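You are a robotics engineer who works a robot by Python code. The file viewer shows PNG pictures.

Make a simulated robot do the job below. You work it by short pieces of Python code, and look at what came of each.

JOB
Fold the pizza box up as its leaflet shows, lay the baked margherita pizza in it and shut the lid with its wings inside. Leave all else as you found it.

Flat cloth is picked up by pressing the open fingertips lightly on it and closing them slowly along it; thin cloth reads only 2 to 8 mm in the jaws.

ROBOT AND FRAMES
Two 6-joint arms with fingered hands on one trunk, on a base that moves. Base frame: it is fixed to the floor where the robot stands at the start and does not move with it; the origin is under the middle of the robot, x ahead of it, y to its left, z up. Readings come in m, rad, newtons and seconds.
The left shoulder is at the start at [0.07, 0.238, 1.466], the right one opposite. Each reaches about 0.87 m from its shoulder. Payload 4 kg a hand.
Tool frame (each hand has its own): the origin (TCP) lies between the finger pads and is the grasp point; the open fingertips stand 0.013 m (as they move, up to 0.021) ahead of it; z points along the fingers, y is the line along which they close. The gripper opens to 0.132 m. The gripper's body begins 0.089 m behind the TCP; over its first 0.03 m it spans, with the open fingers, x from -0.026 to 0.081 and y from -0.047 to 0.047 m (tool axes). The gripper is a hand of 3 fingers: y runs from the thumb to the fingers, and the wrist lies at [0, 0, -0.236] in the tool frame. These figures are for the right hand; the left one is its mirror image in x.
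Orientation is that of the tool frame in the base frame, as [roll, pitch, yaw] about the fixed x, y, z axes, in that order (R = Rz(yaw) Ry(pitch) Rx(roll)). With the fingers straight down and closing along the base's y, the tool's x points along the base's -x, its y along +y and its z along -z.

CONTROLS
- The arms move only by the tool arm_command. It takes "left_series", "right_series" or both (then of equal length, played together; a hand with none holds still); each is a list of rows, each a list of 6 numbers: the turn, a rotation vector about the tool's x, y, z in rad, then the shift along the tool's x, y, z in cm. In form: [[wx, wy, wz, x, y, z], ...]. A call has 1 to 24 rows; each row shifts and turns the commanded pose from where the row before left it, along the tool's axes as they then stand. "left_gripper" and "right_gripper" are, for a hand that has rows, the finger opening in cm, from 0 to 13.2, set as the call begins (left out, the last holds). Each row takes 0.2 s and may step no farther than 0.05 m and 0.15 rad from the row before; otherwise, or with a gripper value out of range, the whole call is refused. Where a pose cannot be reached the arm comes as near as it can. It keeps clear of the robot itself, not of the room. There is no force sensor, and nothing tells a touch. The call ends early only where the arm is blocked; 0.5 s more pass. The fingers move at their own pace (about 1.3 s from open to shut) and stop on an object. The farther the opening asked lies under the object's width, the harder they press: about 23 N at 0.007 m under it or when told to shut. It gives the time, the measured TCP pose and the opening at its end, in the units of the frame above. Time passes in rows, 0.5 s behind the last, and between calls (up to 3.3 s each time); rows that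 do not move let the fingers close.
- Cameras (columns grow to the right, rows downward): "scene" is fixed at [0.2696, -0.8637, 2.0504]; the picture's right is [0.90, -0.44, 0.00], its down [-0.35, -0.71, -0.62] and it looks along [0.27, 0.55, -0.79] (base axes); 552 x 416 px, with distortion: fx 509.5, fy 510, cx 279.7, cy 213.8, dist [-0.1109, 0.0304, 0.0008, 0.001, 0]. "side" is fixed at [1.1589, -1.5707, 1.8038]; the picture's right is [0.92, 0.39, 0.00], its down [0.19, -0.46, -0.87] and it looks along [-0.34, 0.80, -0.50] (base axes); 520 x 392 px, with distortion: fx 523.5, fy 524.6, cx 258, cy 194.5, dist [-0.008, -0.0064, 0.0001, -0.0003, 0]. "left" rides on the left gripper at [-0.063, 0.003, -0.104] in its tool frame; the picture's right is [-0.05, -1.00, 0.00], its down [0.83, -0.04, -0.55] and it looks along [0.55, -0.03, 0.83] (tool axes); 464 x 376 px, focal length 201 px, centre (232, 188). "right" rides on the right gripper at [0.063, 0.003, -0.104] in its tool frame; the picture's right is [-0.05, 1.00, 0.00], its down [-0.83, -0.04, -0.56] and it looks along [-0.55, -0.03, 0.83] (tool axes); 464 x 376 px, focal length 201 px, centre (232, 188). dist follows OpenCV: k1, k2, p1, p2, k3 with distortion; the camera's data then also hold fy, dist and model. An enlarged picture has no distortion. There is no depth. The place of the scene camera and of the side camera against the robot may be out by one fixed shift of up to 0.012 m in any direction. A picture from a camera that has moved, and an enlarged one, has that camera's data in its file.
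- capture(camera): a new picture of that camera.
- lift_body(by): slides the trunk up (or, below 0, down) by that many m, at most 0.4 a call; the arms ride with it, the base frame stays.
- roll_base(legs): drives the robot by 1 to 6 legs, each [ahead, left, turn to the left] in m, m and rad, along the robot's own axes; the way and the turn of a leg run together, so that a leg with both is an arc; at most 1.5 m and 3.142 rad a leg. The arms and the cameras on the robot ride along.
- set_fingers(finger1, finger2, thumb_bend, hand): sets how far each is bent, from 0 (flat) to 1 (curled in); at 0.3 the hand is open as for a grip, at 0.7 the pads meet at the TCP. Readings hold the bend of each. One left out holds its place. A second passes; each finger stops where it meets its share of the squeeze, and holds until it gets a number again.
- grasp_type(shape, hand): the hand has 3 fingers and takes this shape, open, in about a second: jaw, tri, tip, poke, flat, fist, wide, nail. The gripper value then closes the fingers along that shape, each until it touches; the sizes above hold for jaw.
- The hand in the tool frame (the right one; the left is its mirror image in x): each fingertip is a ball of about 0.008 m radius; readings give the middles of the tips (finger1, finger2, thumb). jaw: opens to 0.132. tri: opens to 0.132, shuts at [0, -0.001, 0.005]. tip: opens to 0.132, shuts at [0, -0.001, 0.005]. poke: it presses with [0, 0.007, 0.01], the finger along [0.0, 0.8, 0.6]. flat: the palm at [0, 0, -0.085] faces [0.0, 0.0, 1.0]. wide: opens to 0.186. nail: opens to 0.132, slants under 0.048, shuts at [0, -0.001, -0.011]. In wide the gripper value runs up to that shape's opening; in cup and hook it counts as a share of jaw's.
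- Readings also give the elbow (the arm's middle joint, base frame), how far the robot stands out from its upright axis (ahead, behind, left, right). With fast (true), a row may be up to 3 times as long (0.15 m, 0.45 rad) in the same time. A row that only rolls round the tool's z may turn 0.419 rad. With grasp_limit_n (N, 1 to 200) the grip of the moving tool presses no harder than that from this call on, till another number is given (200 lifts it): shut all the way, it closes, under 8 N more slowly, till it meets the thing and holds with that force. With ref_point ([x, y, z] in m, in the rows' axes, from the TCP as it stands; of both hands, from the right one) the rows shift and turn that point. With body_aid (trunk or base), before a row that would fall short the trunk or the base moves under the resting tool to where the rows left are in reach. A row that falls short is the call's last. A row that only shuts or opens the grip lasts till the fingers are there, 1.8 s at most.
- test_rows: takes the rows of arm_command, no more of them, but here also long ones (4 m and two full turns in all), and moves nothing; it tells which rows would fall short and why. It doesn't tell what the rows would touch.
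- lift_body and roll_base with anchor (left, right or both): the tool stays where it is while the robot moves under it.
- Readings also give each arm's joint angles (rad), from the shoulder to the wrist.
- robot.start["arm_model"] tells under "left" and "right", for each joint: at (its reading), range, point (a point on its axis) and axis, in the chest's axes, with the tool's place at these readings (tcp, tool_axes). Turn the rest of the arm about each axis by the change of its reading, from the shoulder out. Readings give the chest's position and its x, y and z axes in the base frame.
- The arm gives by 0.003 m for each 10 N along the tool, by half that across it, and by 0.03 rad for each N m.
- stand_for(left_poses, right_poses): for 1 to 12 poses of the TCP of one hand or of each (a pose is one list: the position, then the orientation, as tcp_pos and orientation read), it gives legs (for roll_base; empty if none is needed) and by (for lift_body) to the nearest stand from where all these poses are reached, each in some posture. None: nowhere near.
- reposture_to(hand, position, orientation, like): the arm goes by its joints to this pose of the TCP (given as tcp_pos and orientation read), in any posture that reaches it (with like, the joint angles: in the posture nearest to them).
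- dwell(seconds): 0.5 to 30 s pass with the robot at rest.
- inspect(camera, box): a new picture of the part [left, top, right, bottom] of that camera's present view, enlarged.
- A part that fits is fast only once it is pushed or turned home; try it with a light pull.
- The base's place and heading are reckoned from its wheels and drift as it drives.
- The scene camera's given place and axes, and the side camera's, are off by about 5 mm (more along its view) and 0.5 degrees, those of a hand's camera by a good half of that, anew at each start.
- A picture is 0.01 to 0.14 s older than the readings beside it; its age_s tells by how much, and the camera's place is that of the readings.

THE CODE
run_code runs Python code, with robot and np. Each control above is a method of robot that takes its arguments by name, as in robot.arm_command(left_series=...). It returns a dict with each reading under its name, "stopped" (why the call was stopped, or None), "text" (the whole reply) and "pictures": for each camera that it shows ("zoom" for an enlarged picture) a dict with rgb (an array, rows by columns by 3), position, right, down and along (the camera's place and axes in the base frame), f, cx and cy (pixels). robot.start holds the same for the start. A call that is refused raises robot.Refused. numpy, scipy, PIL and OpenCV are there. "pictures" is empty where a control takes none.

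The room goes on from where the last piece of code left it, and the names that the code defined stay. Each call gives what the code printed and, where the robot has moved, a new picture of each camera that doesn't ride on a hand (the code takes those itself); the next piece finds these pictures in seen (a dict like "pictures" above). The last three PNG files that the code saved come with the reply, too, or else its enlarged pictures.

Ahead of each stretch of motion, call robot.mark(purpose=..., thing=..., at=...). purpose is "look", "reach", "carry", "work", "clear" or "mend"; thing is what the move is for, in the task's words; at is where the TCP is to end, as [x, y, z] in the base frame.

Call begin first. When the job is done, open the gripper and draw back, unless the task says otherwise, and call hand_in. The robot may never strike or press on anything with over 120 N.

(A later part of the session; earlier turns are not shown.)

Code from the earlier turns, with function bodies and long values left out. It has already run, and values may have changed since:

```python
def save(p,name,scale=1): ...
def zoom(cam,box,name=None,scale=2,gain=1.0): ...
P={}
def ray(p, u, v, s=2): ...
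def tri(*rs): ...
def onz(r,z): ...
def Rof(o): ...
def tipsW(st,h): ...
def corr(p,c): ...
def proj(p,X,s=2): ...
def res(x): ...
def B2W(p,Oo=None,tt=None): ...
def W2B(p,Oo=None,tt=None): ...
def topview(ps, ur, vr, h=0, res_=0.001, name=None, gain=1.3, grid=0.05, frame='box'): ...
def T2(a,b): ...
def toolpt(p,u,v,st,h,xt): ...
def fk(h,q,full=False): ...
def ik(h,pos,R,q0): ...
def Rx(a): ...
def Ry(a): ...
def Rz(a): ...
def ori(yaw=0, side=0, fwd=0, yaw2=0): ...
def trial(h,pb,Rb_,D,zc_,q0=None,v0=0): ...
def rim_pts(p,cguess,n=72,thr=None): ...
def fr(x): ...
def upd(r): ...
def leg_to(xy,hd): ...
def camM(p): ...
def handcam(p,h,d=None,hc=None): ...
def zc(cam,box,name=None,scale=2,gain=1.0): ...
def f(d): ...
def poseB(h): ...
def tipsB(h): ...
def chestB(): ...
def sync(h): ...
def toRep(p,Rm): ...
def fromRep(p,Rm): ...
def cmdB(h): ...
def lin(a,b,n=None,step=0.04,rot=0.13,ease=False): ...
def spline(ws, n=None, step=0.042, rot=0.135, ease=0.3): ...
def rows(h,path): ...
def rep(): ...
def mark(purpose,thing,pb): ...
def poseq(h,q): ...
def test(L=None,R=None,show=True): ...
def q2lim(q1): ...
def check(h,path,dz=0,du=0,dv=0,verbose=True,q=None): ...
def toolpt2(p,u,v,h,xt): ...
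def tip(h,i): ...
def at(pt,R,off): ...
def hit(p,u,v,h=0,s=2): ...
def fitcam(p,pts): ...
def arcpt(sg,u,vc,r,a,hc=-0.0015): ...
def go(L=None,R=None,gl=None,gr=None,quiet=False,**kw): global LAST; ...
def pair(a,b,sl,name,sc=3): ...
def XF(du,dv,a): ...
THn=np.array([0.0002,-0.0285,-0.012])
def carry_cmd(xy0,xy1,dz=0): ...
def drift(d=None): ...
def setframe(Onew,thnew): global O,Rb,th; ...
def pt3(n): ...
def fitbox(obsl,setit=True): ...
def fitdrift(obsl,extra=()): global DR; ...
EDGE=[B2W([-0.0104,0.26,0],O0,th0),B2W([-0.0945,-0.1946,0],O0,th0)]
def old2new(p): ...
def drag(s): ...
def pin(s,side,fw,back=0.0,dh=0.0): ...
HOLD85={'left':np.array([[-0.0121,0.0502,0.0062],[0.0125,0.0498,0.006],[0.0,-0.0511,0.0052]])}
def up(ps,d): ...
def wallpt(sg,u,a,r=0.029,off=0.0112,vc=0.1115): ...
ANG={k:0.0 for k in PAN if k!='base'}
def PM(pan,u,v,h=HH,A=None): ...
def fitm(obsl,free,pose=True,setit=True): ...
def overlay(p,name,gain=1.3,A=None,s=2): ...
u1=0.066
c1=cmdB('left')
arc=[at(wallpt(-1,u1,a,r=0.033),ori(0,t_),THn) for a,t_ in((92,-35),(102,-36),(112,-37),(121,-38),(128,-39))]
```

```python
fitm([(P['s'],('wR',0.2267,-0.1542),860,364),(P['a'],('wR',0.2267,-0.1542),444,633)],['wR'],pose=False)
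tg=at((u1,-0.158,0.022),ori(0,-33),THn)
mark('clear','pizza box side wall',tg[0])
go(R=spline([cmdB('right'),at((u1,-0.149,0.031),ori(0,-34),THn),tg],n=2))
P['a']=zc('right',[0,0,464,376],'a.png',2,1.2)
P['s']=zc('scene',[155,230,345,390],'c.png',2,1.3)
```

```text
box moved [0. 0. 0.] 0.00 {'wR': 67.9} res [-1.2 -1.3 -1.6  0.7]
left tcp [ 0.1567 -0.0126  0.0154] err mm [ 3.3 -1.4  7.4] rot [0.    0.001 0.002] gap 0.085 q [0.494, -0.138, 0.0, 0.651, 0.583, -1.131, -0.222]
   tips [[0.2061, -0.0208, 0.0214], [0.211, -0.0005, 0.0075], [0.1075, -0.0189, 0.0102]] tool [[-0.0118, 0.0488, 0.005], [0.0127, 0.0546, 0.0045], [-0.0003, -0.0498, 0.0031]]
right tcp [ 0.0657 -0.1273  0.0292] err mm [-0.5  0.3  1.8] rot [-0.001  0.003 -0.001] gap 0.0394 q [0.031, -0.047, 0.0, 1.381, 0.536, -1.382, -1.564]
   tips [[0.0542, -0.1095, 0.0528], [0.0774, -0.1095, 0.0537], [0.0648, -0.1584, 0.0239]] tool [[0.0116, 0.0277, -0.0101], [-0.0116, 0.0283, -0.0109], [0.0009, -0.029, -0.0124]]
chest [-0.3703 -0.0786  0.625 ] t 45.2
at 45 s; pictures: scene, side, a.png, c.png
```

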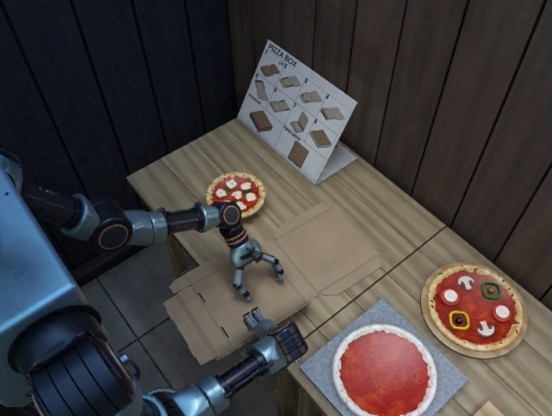

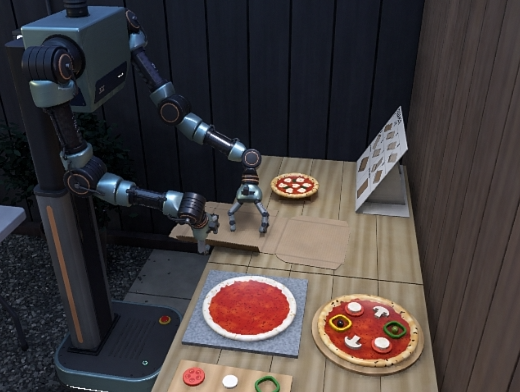

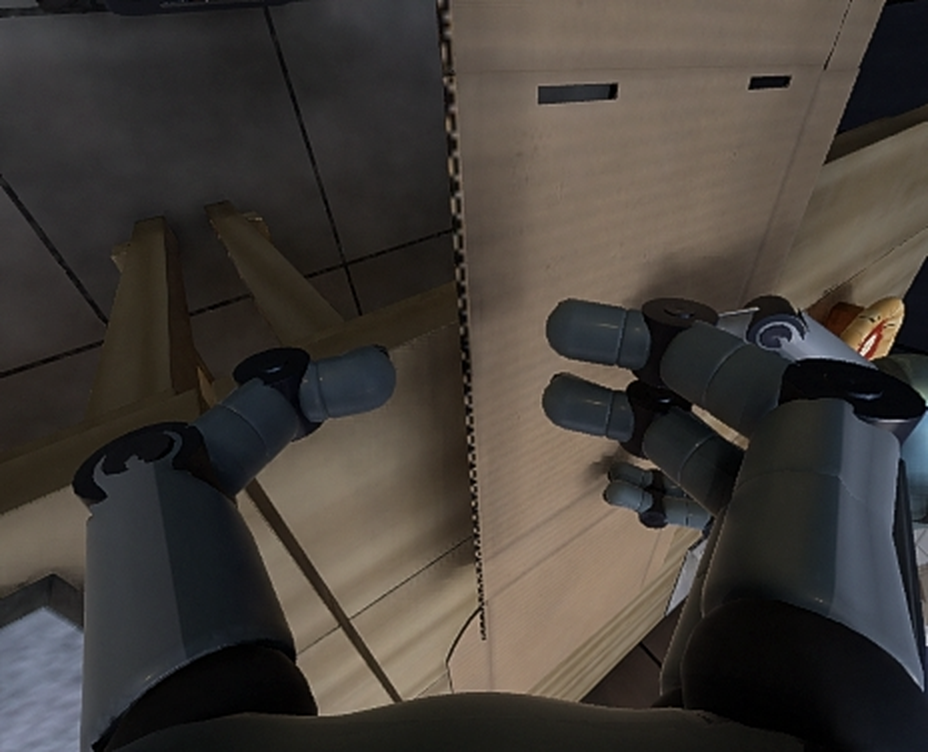

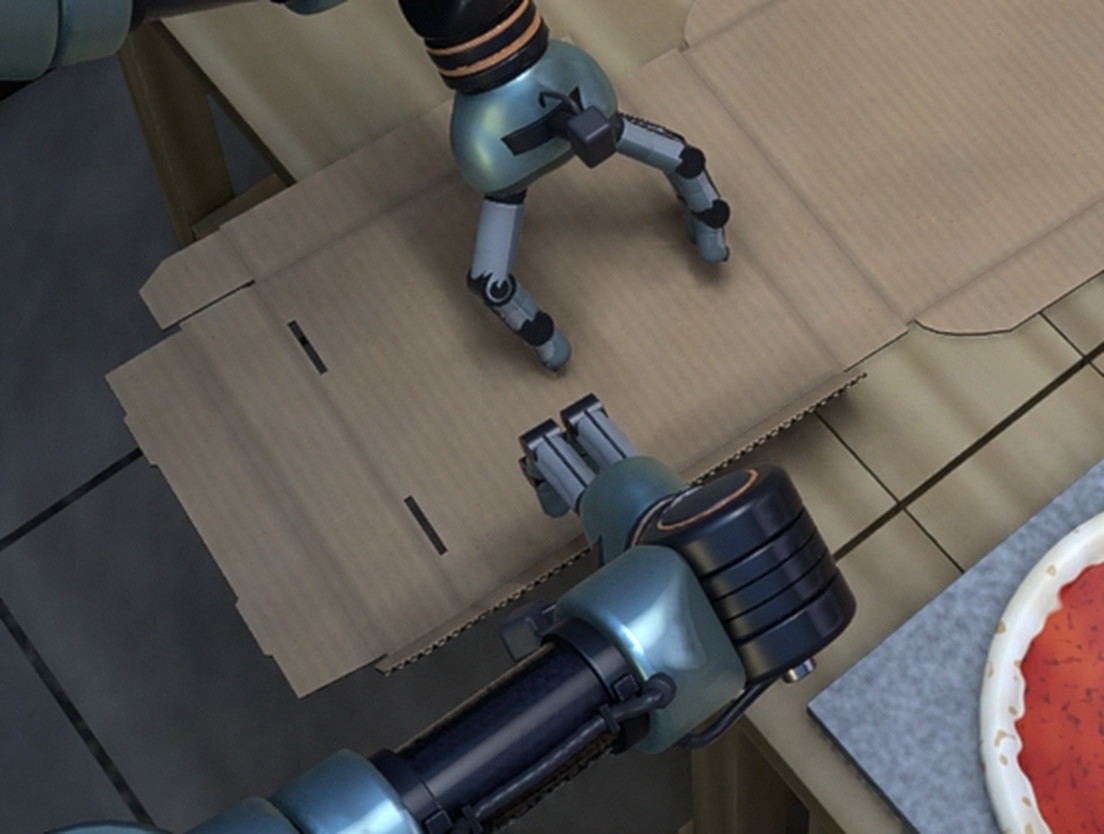

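```python
fitm([(P['s'],('wR',0.2267,-0.1542),865,375),(P['a'],('wR',0.2267,-0.1542),484,638),(P['s'],('eR',-0.0553,-0.1429),386,671)],['wR'],pose=False)
for a in(140,150,160,170):
    for t_ in(-40,-45,-50):
        print(a,t_,wallpt(-1,u1,a,r=0.033),end=' '); check('right',[at(wallpt(-1,u1,a,r=0.033),ori(0,t_),THn)])
```

```text
box moved [-0.  0.  0.] 0.00 {'wR': 60.4} res [-0.6 -2.9 -1.   4.5 -1.   2.6]
140 -40 [ 0.066  -0.0934  0.0298] right 1 err 0.0000 margin 0.27 chest 0.039 elbow 1.30 q [ 0.06 -0.13  0.    1.3   0.58 -1.33 -1.6 ]
140 -45 [ 0.066  -0.0934  0.0298] right 1 err 0.0000 margin 0.31 chest 0.079 elbow 1.27 q [ 0.07 -0.09  0.    1.27  0.72 -1.32 -1.65]
140 -50 [ 0.066  -0.0934  0.0298] right 1 err 0.0000 margin 0.35 chest 0.114 elbow 1.22 q [ 0.08 -0.06  0.    1.22  0.85 -1.31 -1.71]
150 -40 [ 0.066  -0.0885  0.0262] right 1 err 0.0000 margin 0.26 chest 0.030 elbow 1.28 q [ 0.07 -0.14  0.    1.28  0.58 -1.32 -1.6 ]
150 -45 [ 0.066  -0.0885  0.0262] right 1 err 0.0000 margin 0.30 chest 0.069 elbow 1.25 q [ 0.08 -0.1   0.    1.25  0.71 -1.31 -1.66]
150 -50 [ 0.066  -0.0885  0.0262] right 1 err 0.0000 margin 0.34 chest 0.105 elbow 1.20 q [ 0.08 -0.07  0.    1.2   0.84 -1.3  -1.72]
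160 -40 [ 0.066  -0.0843  0.0218] right 1 err 0.0000 margin 0.25 chest 0.023 elbow 1.26 q [ 0.08 -0.15  0.    1.26  0.57 -1.3  -1.61]
160 -45 [ 0.066  -0.0843  0.0218] right 1 err 0.0000 margin 0.29 chest 0.061 elbow 1.22 q [ 0.08 -0.11  0.    1.22  0.71 -1.29 -1.66]
160 -50 [ 0.066  -0.0843  0.0218] right 1 err 0.0000 margin 0.33 chest 0.097 elbow 1.17 q [ 0.09 -0.07  0.    1.17  0.84 -1.28 -1.73]
170 -40 [ 0.066  -0.0809  0.0168] right 1 err 0.0000 margin 0.25 chest 0.018 elbow 1.23 q [ 0.09 -0.15  0.    1.23  0.57 -1.29 -1.62]
170 -45 [ 0.066  -0.0809  0.0168] right 1 err 0.0000 margin 0.29 chest 0.056 elbow 1.19 q [ 0.09 -0.11  0.    1.19  0.7  -1.27 -1.68]
170 -50 [ 0.066  -0.0809  0.0168] right 1 err 0.0000 margin 0.32 chest 0.091 elbow 1.14 q [ 0.1  -0.08  0.    1.14  0.84 -1.27 -1.74]
at 45 s; pictures: none, as the robot has not moved
```

```python
sync('right')
def warc(sg,u,a0,a1,n,r0,r1,t0,t1,yaw,off=0.0105):
    out=[]
    for s in np.arange(0,n+1)/n:
        out.append(at(wallpt(sg,u,a0+(a1-a0)*s,r=r0+(r1-r0)*s,off=off),ori(yaw,t0+(t1-t0)*s),THn))
    return out
arc=warc(-1,u1,60,163,7,0.025,0.036,-34,-41,0)
check('right',arc)
mark('work','pizza box side wall',arc[-1][0])
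go(R=arc)
P['a']=zc('right',[0,0,464,376],'a.png',2,1.2)
P['s']=zc('scene',[155,230,345,390],'c.png',2,1.3)
```

```text
right 8 err 0.0000 margin 0.25 chest 0.022 elbow 1.24 q [ 0.08 -0.15  0.    1.24  0.59 -1.29 -1.62]
left tcp [ 0.1568 -0.012   0.0166] err mm [ 3.4 -0.8  8.6] rot [0.005 0.001 0.003] gap 0.0859 q [0.497, -0.136, 0.0, 0.646, 0.583, -1.131, -0.223]
   tips [[0.2062, -0.0202, 0.0226], [0.2128, -0.0, 0.01], [0.1083, -0.0182, 0.0113]] tool [[-0.0118, 0.0488, 0.005], [0.0117, 0.0564, 0.0038], [-0.0002, -0.049, 0.0031]]
right tcp [ 0.0667 -0.057   0.0334] err mm [ 0.5 -6.2  3.2] rot [-0.014 -0.004  0.   ] gap 0.0393 q [0.066, -0.15, 0.0, 1.281, 0.565, -1.307, -1.611]
   tips [[0.055, -0.0424, 0.059], [0.0782, -0.0424, 0.0601], [0.0669, -0.0868, 0.028]] tool [[0.0116, 0.0277, -0.0101], [-0.0116, 0.0283, -0.0109], [-0.0002, -0.0263, -0.0151]]
chest [-0.371  -0.0816  0.6248] t 47.4
at 47 s; pictures: scene, side, a.png, c.png
```

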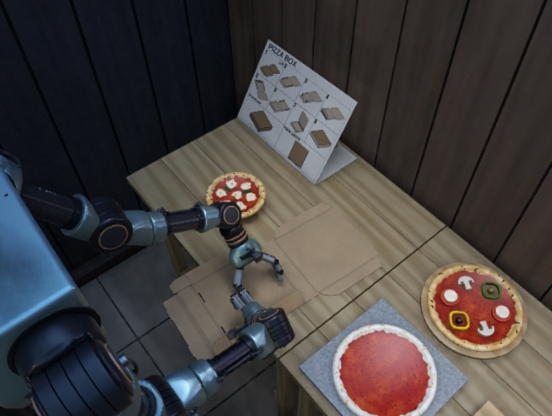

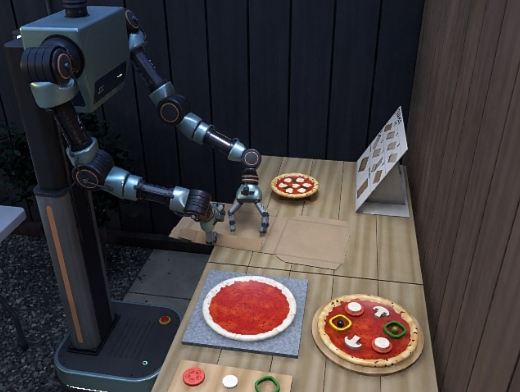

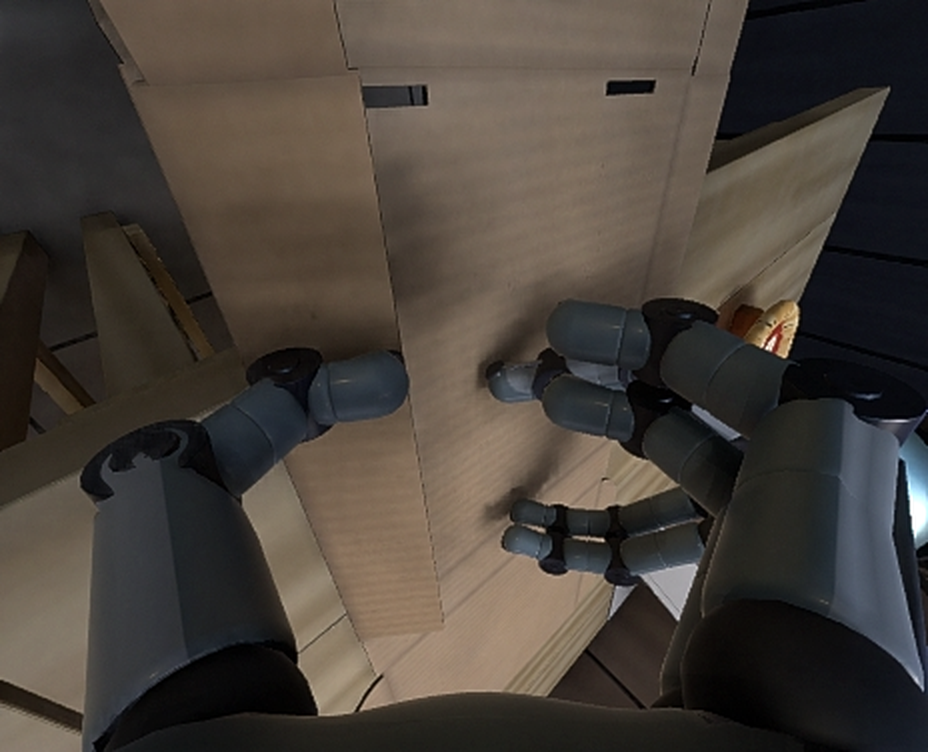

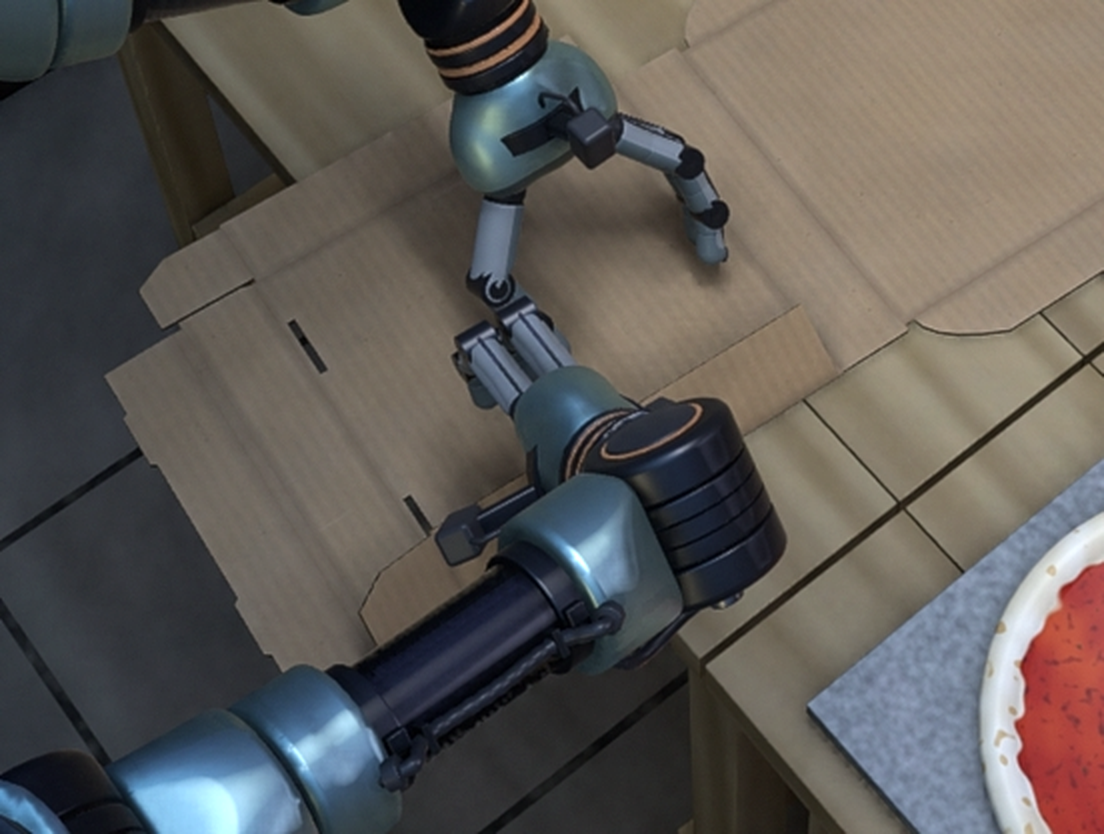

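```python
ANG['wR']=140
fitm([(P['s'],('wR',0.2267,-0.1542,-0.0026),802,305),(P['a'],('wR',0.2267,-0.1542,-0.0026),443,629),(P['a'],('wR',0,-0.1542,-0.0026),359,75),(P['s'],('eR',-0.0553,-0.1429,-0.0026),360,612)],['wR'],pose=False)
P['d']=zc('side',[225,215,290,262],'b.png',2,1.3); overlay(P['d'],'b.png'); overlay(P['a'],'a.png')
print(LAST['text'])
```

```text
box moved [0. 0. 0.] 0.00 {'wR': 146.4} res [ -1.7  -0.   -1.1   1.7  -4.2   2.6 -15.5   0.8]
clock: 47.4
left_tcp_pos: [0.523, -0.2257, 0.8198]
left_orientation: [3.066, 0.639, 1.745]
left_finger_gap: 0.0859
left_shape: nail
left_bend: [0.45, 0.41, 0.44]
left_fingertips: [[-0.0118, 0.0488, 0.005], [0.0117, 0.0564, 0.0038], [-0.0002, -0.049, 0.0031]]
left_joint angles: [0.497, -0.136, 0.0, 0.646, 0.583, -1.131, -0.223]
left_elbow: [0.2062, -0.117, 1.1637]
right_tcp_pos: [0.4397, -0.2823, 0.8366]
right_orientation: [2.44, 0.004, -3.008]
right_finger_gap: 0.0393
right_shape: nail
right_bend: [0.62, 0.62, 0.47]
right_fingertips: [[0.0116, 0.0277, -0.0101], [-0.0116, 0.0283, -0.0109], [-0.0002, -0.0263, -0.0151]]
right_joint angles: [0.066, -0.15, 0.0, 1.281, 0.565, -1.307, -1.611]
right_elbow: [0.1712, -0.5186, 1.1117]
right joints allow a turn about the tool's z of: [4.538, -1.396]
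trunk travel left (down, up): [-0.872, 0.068]
robot x, y, heading: [0.0106, -0.3628, 0.228]
stands out: [0.604, 0.271, 0.298, 0.302]
chest position: [0.0092, -0.3649, 1.428]
chest axes: [[0.9732, 0.2299, 0.0014], [-0.2299, 0.9732, 0.0013], [-0.001, -0.0016, 1.0]]
at 47 s; pictures: b.png, a.png
```

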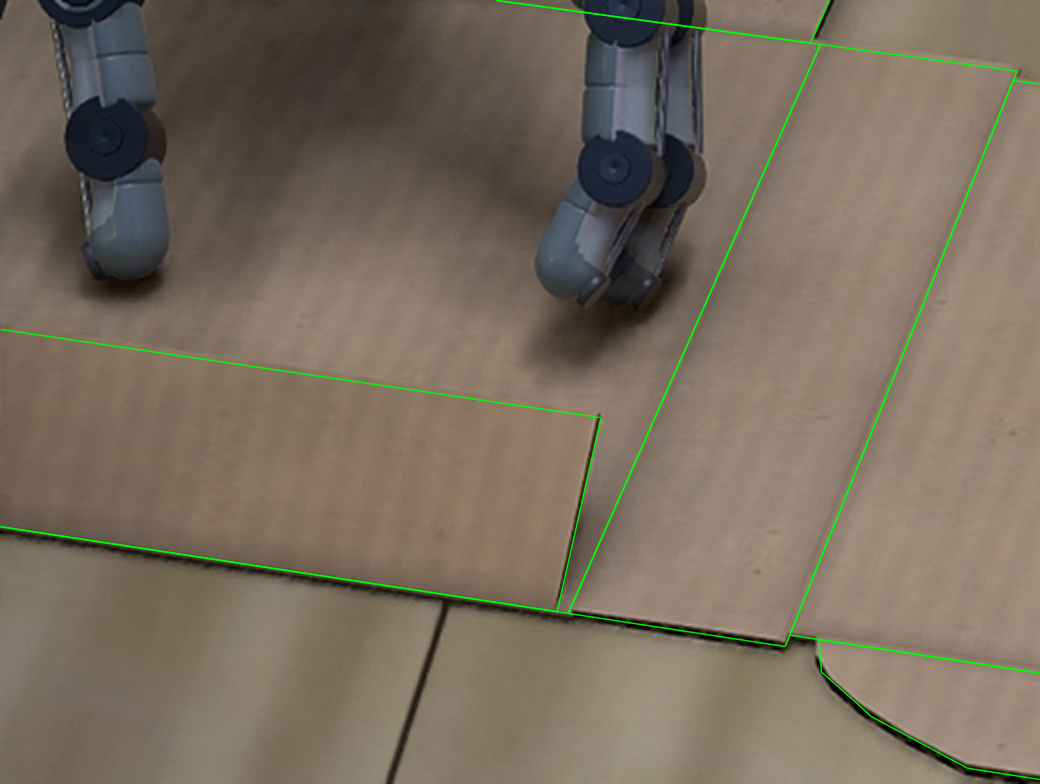

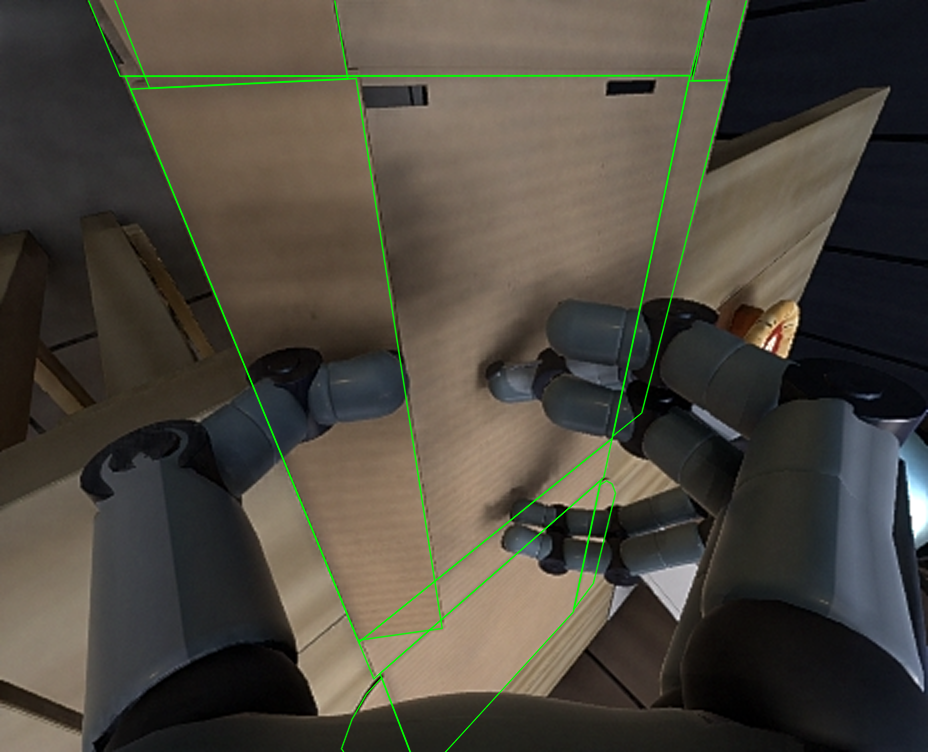

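```python
ANG['wR']=90
tg=at((0.06,-0.142,0.034),ori(0,-36),THn)
mark('clear','pizza box side wall',tg[0])
go(R=spline([cmdB('right'),at((u1,-0.098,0.036),ori(0,-39),THn),at((u1,-0.122,0.037),ori(0,-37),THn),tg],n=4))
P['a']=zc('right',[0,0,464,376],'a.png',2,1.2)
P['s']=zc('scene',[155,230,345,390],'c.png',2,1.3)
```

```text
left tcp [ 0.1571 -0.0113  0.0156] err mm [ 3.7 -0.2  7.6] rot [-0.002  0.001  0.003] gap 0.0852 q [0.496, -0.138, 0.0, 0.649, 0.585, -1.131, -0.222]
   tips [[0.2065, -0.0195, 0.0217], [0.2118, 0.0005, 0.0087], [0.1077, -0.0168, 0.01]] tool [[-0.0118, 0.0488, 0.005], [0.0118, 0.055, 0.0039], [0.0006, -0.0499, 0.0028]]
right tcp [ 0.059  -0.1108  0.0399] err mm [-1.2  1.1 -1.1] rot [-0.002 -0.002 -0.003] gap 0.0401 q [0.003, -0.065, 0.0, 1.424, 0.569, -1.391, -1.566]
   tips [[0.0474, -0.0942, 0.0643], [0.0706, -0.0943, 0.0654], [0.0594, -0.1413, 0.0329]] tool [[0.0116, 0.0277, -0.0101], [-0.0116, 0.0283, -0.0109], [-0.0004, -0.0288, -0.0122]]
chest [-0.3688 -0.0789  0.6261] t 48.8
at 49 s; pictures: scene, side, a.png, c.png
```

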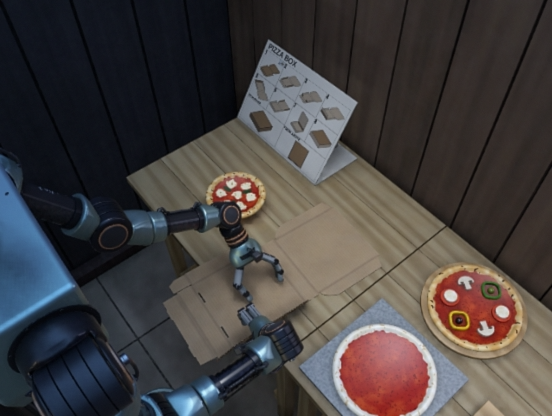

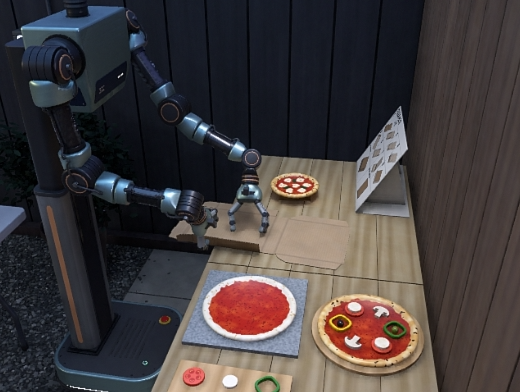

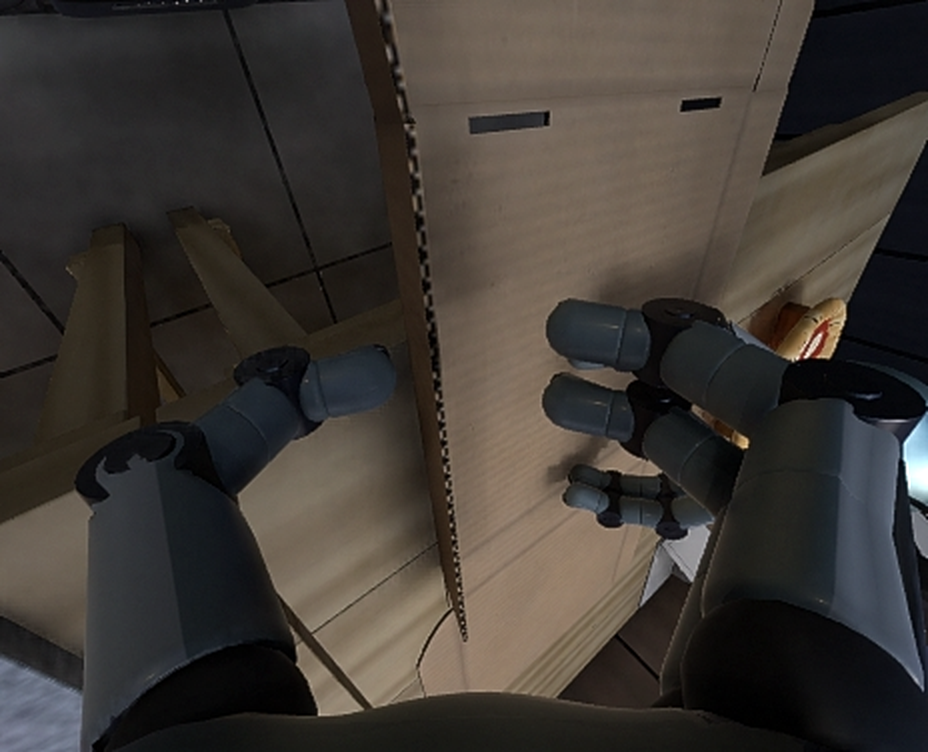

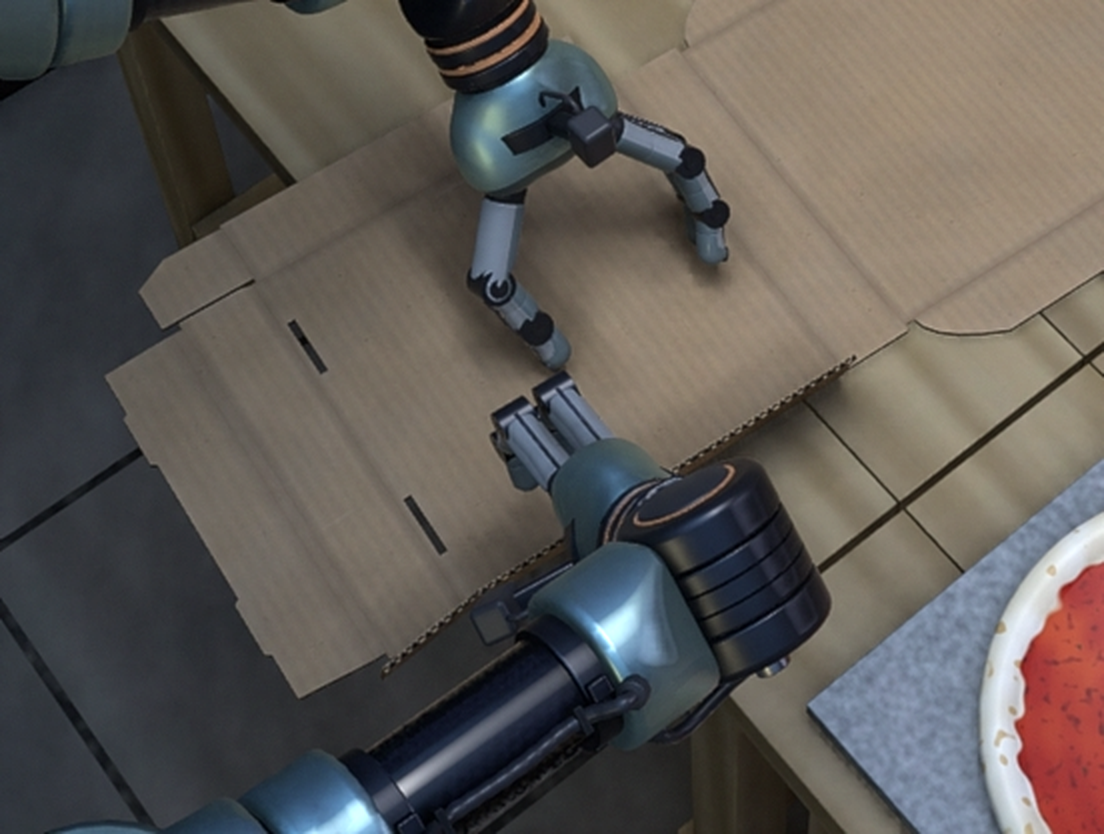

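```python
fitm([(P['s'],('wR',0.2267,-0.1542),855,358),(P['a'],('wR',0.2267,-0.1542),464,640),(P['a'],('wR',0,-0.1542),409,123),(P['s'],('eR',-0.0553,-0.1429),383,676)],['wR','eR'],pose=False)
P['s2']=zc('scene',[205,315,270,372],'b.png',2,1.3); overlay(P['s2'],'b.png'); overlay(P['a'],'a.png')
P['d']=zc('side',[160,205,225,262],'c.png',2,1.5)
```

```text
box moved [-0.  0.  0.] -0.00 {'wR': 73.5, 'eR': -8.4} res [-0.6 -2.3 -0.5  1.3 -0.6  3.3  3.5 -2.8]
at 49 s; pictures: b.png, a.png, c.png
```

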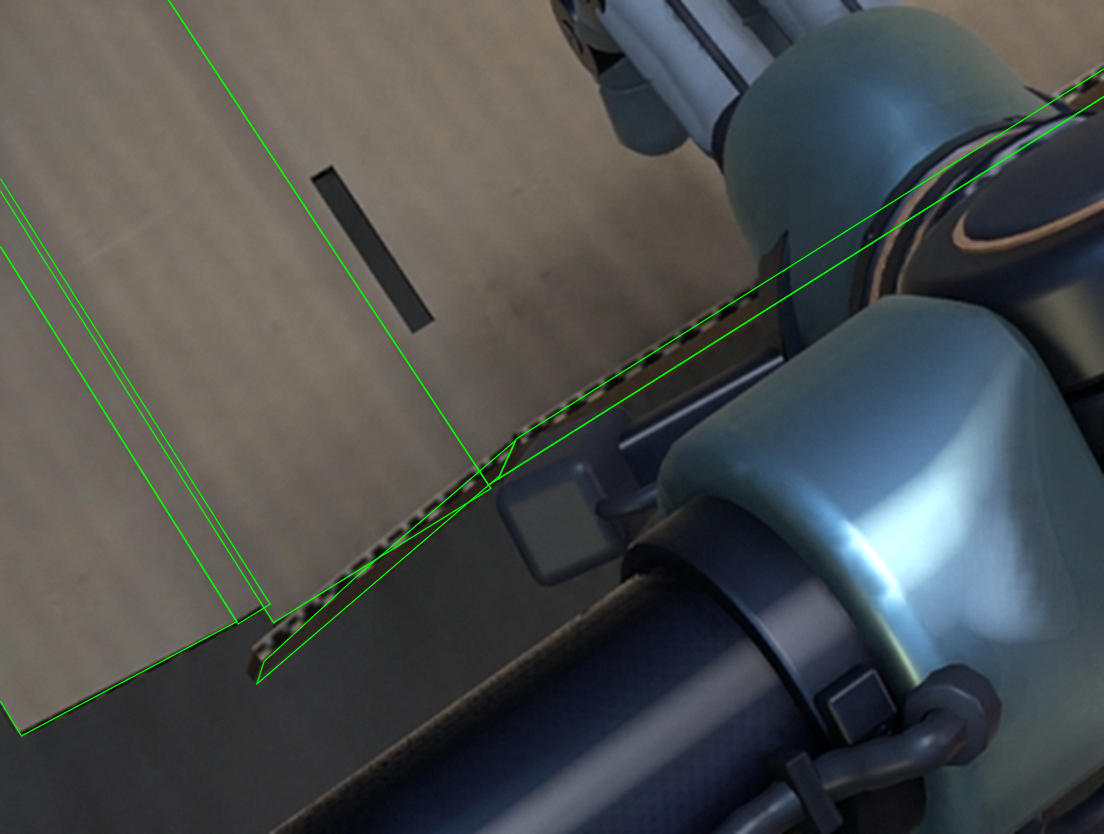

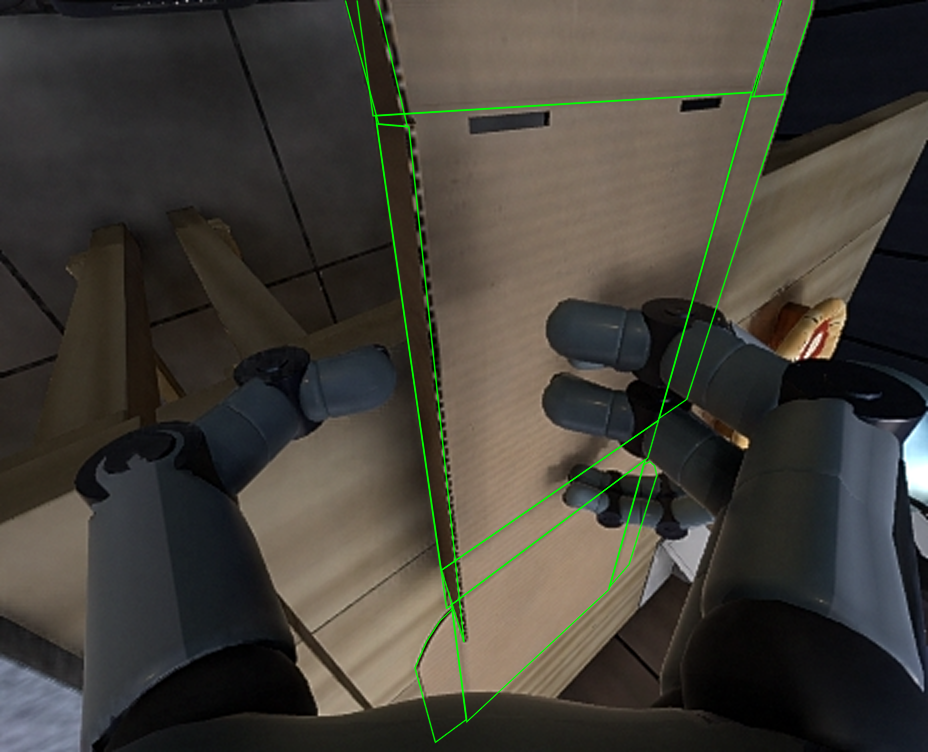

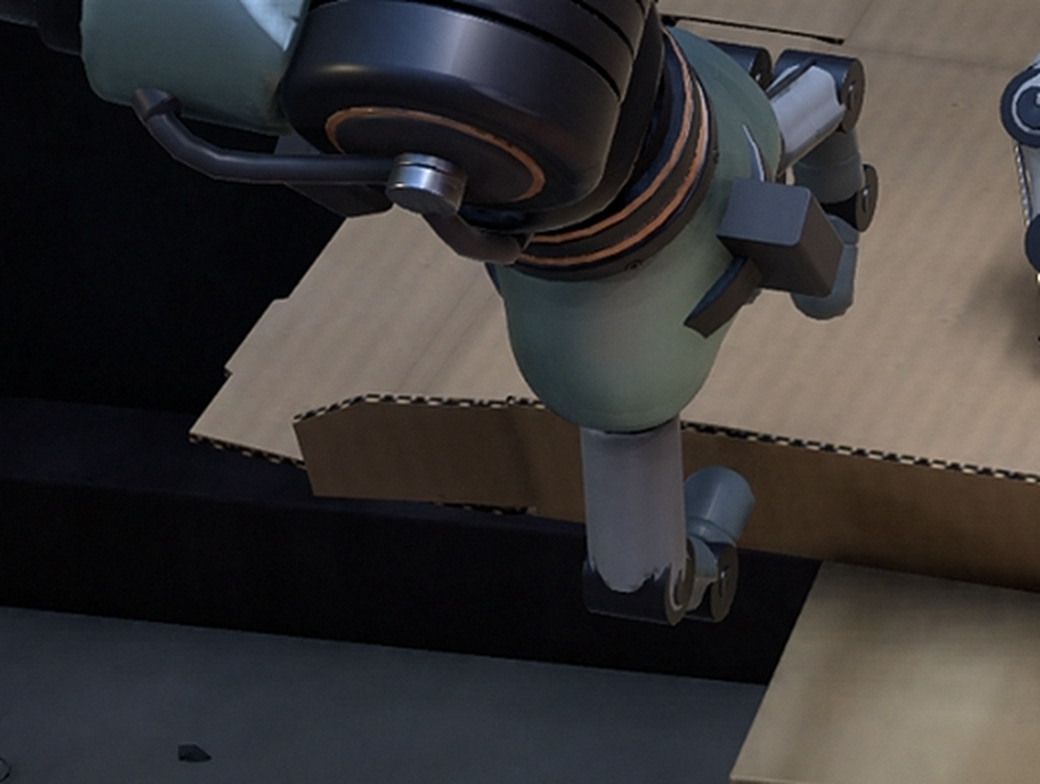

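```python
e0,e1=W2B(EDGE[0]),W2B(EDGE[1]); edge_u=lambda v: np.interp(v,[W2B(EDGE[1])[1],W2B(EDGE[0])[1]],[W2B(EDGE[1])[0],W2B(EDGE[0])[0]])
print([round(edge_u(v),4) for v in(-0.15,0,0.15,0.2)])
HOLD85['right']=HOLD85['left']*[-1,1,1]
THl=np.array([0.0003,-0.029,-0.0125])
NAIL={'left':np.array([[-0.0124,0.0275,-0.0103],[0.0121,0.0282,-0.0113],THl]),'right':np.array([[0.0116,0.0277,-0.0101],[-0.0116,0.0283,-0.0109],THn])}
RH_R=ori(-90,-40,3.5,3)
hr=((0.135,-0.034,0.0085),RH_R)
c0=cmdB('right'); c1=cmdB('left')
RWL=ori(-179.9,35)
uL=0.028
wL=[c1,up(c1,0.025),((0.11,0.075,0.085),ori(-120,36)),at((uL,0.178,0.035),ori(-172,35),THl),at((uL,0.174,-0.009),RWL,THl),at((uL,0.160,-0.0135),RWL,THl),at((uL,0.139,-0.0135),RWL,THl)]
pL=spline(wL,n=19)
wR=[c0,((0.065,-0.118,0.085),ori(-15,-36)),((0.12,-0.06,0.085),ori(-72,-39,2,2)),up(hr,0.035),hr]
pR=spline(wR,n=16)
check('left',pL); check('right',pR); test(L=pL,R=pR)
for (p_,R_),(p2,R2) in zip(pR+[pR[-1]]*3,pL): print(np.round((p_+HOLD85['right']@R_.T).ravel(),3),np.round((p2+NAIL['left']@R2.T)[[0,2]].ravel(),3))
```

```text
[np.float64(0.0756), np.float64(0.0631), np.float64(0.0506), np.float64(0.0469)]
left 19 err 0.0000 margin 0.26 chest 0.050 elbow 0.76 q [ 0.12  0.09  0.    1.13  0.71 -1.39 -1.86]
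right 16 err 0.0000 margin 0.24 chest 0.013 elbow 0.76 q [ 0.38 -0.14  0.    0.76  0.64 -1.11 -0.21]
every row is in reach
[ 0.053 -0.07   0.083  0.077 -0.072  0.082  0.057 -0.153  0.024] [ 0.18  -0.013  0.049  0.123 -0.006  0.039]
[ 0.059 -0.072  0.101  0.083 -0.075  0.098  0.054 -0.155  0.042] [ 0.178 -0.012  0.062  0.122 -0.001  0.051]
[ 0.066 -0.073  0.11   0.09  -0.078  0.107  0.052 -0.155  0.052] [ 0.173 -0.004  0.075  0.118  0.011  0.062]
[ 0.074 -0.072  0.11   0.097 -0.079  0.105  0.05  -0.153  0.052] [0.164 0.01  0.087 0.112 0.029 0.072]
[ 0.084 -0.07   0.11   0.106 -0.079  0.103  0.05  -0.147  0.054] [0.153 0.028 0.097 0.103 0.052 0.08 ]
[ 0.096 -0.066  0.109  0.116 -0.077  0.101  0.051 -0.14   0.055] [0.141 0.046 0.104 0.094 0.074 0.085]
[ 0.108 -0.061  0.108  0.127 -0.073  0.099  0.053 -0.13   0.057] [0.129 0.06  0.108 0.086 0.093 0.087]
[ 0.121 -0.055  0.107  0.138 -0.069  0.096  0.057 -0.118  0.059] [0.117 0.071 0.108 0.078 0.107 0.085]
[ 0.134 -0.048  0.105  0.149 -0.064  0.093  0.061 -0.105  0.062] [0.103 0.081 0.107 0.07  0.121 0.082]
[ 0.146 -0.042  0.103  0.158 -0.059  0.09   0.065 -0.092  0.065] [0.089 0.092 0.105 0.061 0.135 0.078]
[ 0.157 -0.036  0.1    0.167 -0.054  0.086  0.07  -0.078  0.068] [0.075 0.102 0.102 0.052 0.147 0.072]
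[ 0.166 -0.031  0.096  0.174 -0.05   0.082  0.074 -0.065  0.069] [0.061 0.112 0.096 0.044 0.158 0.066]
[ 0.176 -0.023  0.082  0.181 -0.042  0.067  0.08  -0.049  0.06 ] [0.049 0.119 0.09  0.038 0.167 0.059]
[ 0.183 -0.018  0.061  0.185 -0.037  0.046  0.084 -0.037  0.045] [0.038 0.125 0.082 0.032 0.173 0.051]
[ 0.184 -0.018  0.04   0.186 -0.037  0.025  0.084 -0.033  0.027] [0.029 0.128 0.074 0.029 0.177 0.042]
[ 0.184 -0.018  0.015  0.186 -0.037 -0.001  0.084 -0.033  0.001] [0.022 0.13  0.062 0.028 0.178 0.031]
[ 0.184 -0.018  0.015  0.186 -0.037 -0.001  0.084 -0.033  0.001] [ 0.017  0.128  0.031  0.027  0.176 -0.   ]
[ 0.184 -0.018  0.015  0.186 -0.037 -0.001  0.084 -0.033  0.001] [ 0.015  0.114  0.017  0.028  0.161 -0.013]
[ 0.184 -0.018  0.015  0.186 -0.037 -0.001  0.084 -0.033  0.001] [ 0.015  0.091  0.017  0.028  0.139 -0.013]
at 49 s; pictures: scene, side
```

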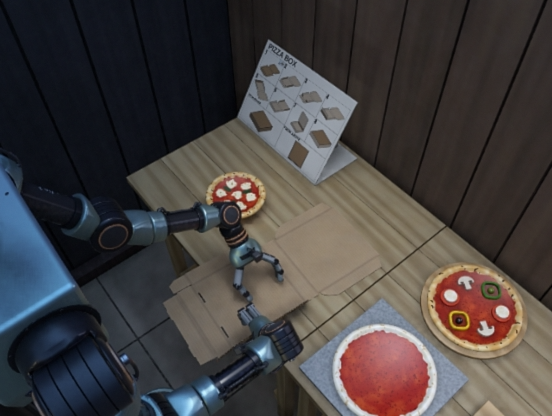

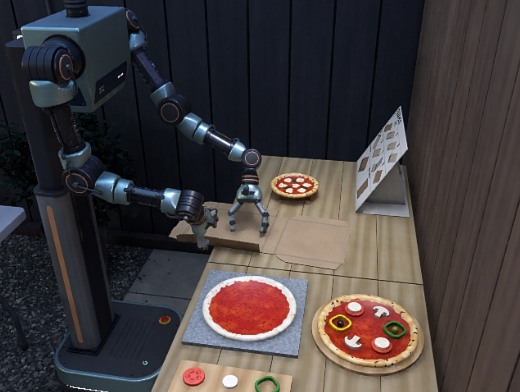

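```python
hr=((0.135,-0.034,0.010),RH_R)
wR=[c0,((0.065,-0.118,0.092),ori(-15,-36)),((0.12,-0.06,0.092),ori(-72,-39,2,2)),up(hr,0.02)]
pR=spline(wR,n=15)+[up(hr,0.008),hr]
wL=[c1,up(c1,0.025),((0.11,0.075,0.085),ori(-120,36)),at((uL,0.180,0.03),ori(-174,35),THl),at((uL,0.178,-0.004),RWL,THl)]
pL=spline(wL,n=16)+[at((uL,0.172,-0.0135),RWL,THl),at((uL,0.156,-0.014),RWL,THl),at((uL,0.139,-0.0135),RWL,THl)]
mark('reach','pizza box side wall',pL[-1][0])
go(L=pL,R=pR,gl=4.0,gr=8.5)
P['c']=zc('left',[0,0,464,376],'a.png',2,1.2)
P['s']=zc('scene',[155,230,345,390],'c.png',2,1.3); overlay(P['s'],'c.png'); overlay(P['c'],'a.png')
```

```text
left tcp [ 0.0258  0.1077 -0.0081] err mm [-1.9 -0.4 -1. ] rot [0.    0.006 0.   ] gap 0.0401 q [0.113, 0.091, 0.0, 1.145, 0.707, -1.401, -1.857]
   tips [[0.0134, 0.0908, 0.0176], [0.0376, 0.091, 0.0171], [0.0261, 0.1384, -0.0141]] tool [[-0.0126, 0.0285, -0.0113], [0.0116, 0.0282, -0.0111], [0.0004, -0.0286, -0.0127]]
right tcp [ 0.1378 -0.0304  0.0178] err mm [2.8 3.6 7.8] rot [ 0.009 -0.011 -0.003] gap 0.0837 q [0.358, -0.148, 0.0, 0.836, 0.621, -1.14, -0.185]
   tips [[0.1871, -0.0156, 0.0251], [0.1877, -0.0334, 0.0089], [0.0862, -0.0299, 0.0117]] tool [[0.0118, 0.0503, 0.0053], [-0.0122, 0.0489, 0.006], [0.0007, -0.0519, 0.0038]]
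chest [-0.3693 -0.079   0.6261] t 53.8
at 54 s; pictures: scene, side, c.png, a.png
```

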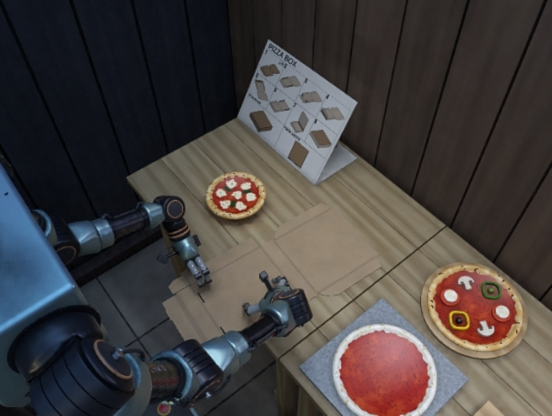

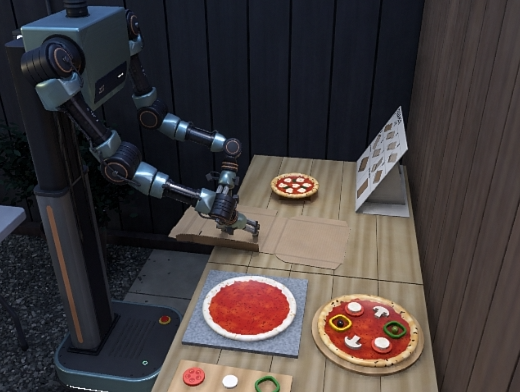

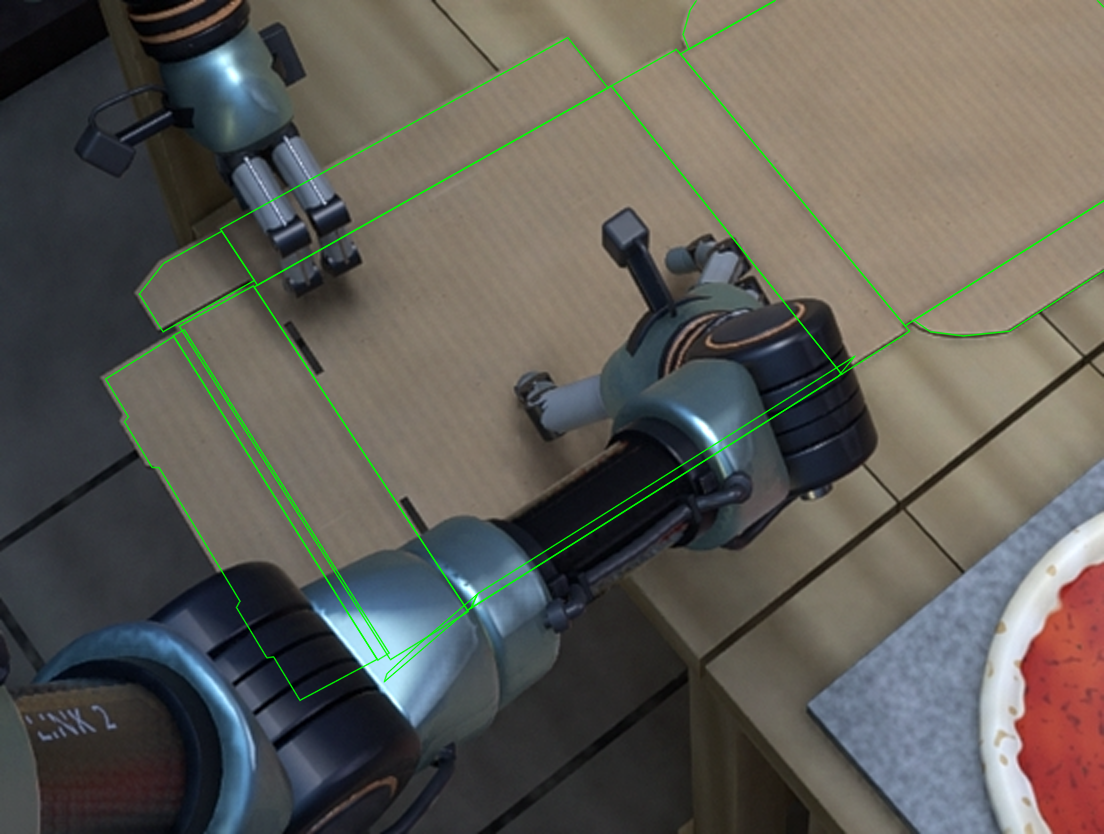

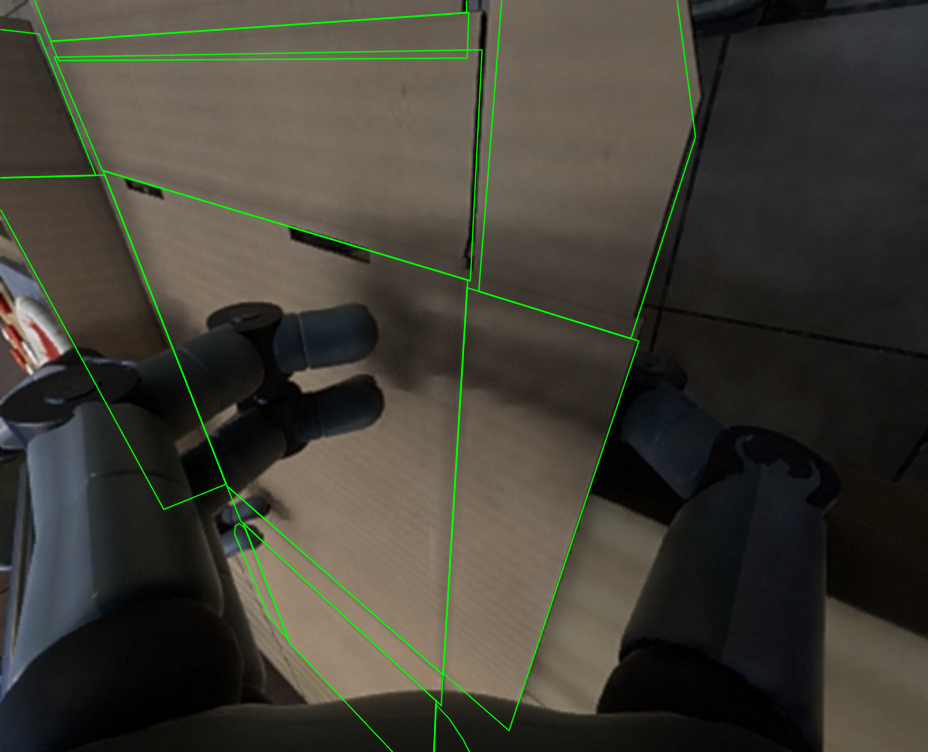

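```python
def warc(sg,u,a0,a1,n,r0,r1,t0,t1,yaw,off=0.0108,TH_=None):
    out=[]
    for s in np.arange(0,n+1)/n:
        out.append(at(wallpt(sg,u,a0+(a1-a0)*s,r=r0+(r1-r0)*s,off=off),ori(yaw,t0+(t1-t0)*s),THn if TH_ is None else TH_))
    return out
arc=warc(1,uL,8,158,12,0.0275,0.035,35,33,-179.9,TH_=THl)
check('left',arc)
mark('work','pizza box side wall',arc[-1][0])
go(L=arc)
P['c']=zc('left',[0,0,464,376],'a.png',2,1.2)
P['s']=zc('scene',[155,210,345,370],'c.png',2,1.3); ANG['wL']=147; overlay(P['s'],'c.png'); overlay(P['c'],'a.png')
```

```text
left 13 err 0.0000 margin 0.35 chest 0.122 elbow 1.16 q [ 0.05 -0.05  0.    1.35  0.53 -1.48 -1.73]
left tcp [0.0236 0.0548 0.0231] err mm [-4.2  2.9 -5.3] rot [0.002 0.015 0.001] gap 0.0385 q [0.044, -0.038, 0.0, 1.353, 0.532, -1.485, -1.73]
   tips [[0.0114, 0.037, 0.0483], [0.0356, 0.0372, 0.0476], [0.0229, 0.0824, 0.0178]] tool [[-0.0126, 0.0285, -0.0113], [0.0116, 0.0282, -0.0111], [-0.0005, -0.0261, -0.0105]]
right tcp [ 0.1422 -0.036   0.0213] err mm [ 7.2 -2.  11.3] rot [ 0.002 -0.001  0.004] gap 0.0776 q [0.372, -0.143, 0.0, 0.831, 0.618, -1.157, -0.178]
   tips [[0.1779, -0.021, 0.0278], [0.2, -0.0375, 0.0127], [0.1056, -0.0358, 0.0162]] tool [[0.0126, 0.0368, 0.0051], [-0.0115, 0.0569, 0.0062], [-0.0001, -0.0368, 0.0036]]
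chest [-0.3695 -0.0781  0.6245] t 56.9
at 57 s; pictures: scene, side, c.png, a.png
```

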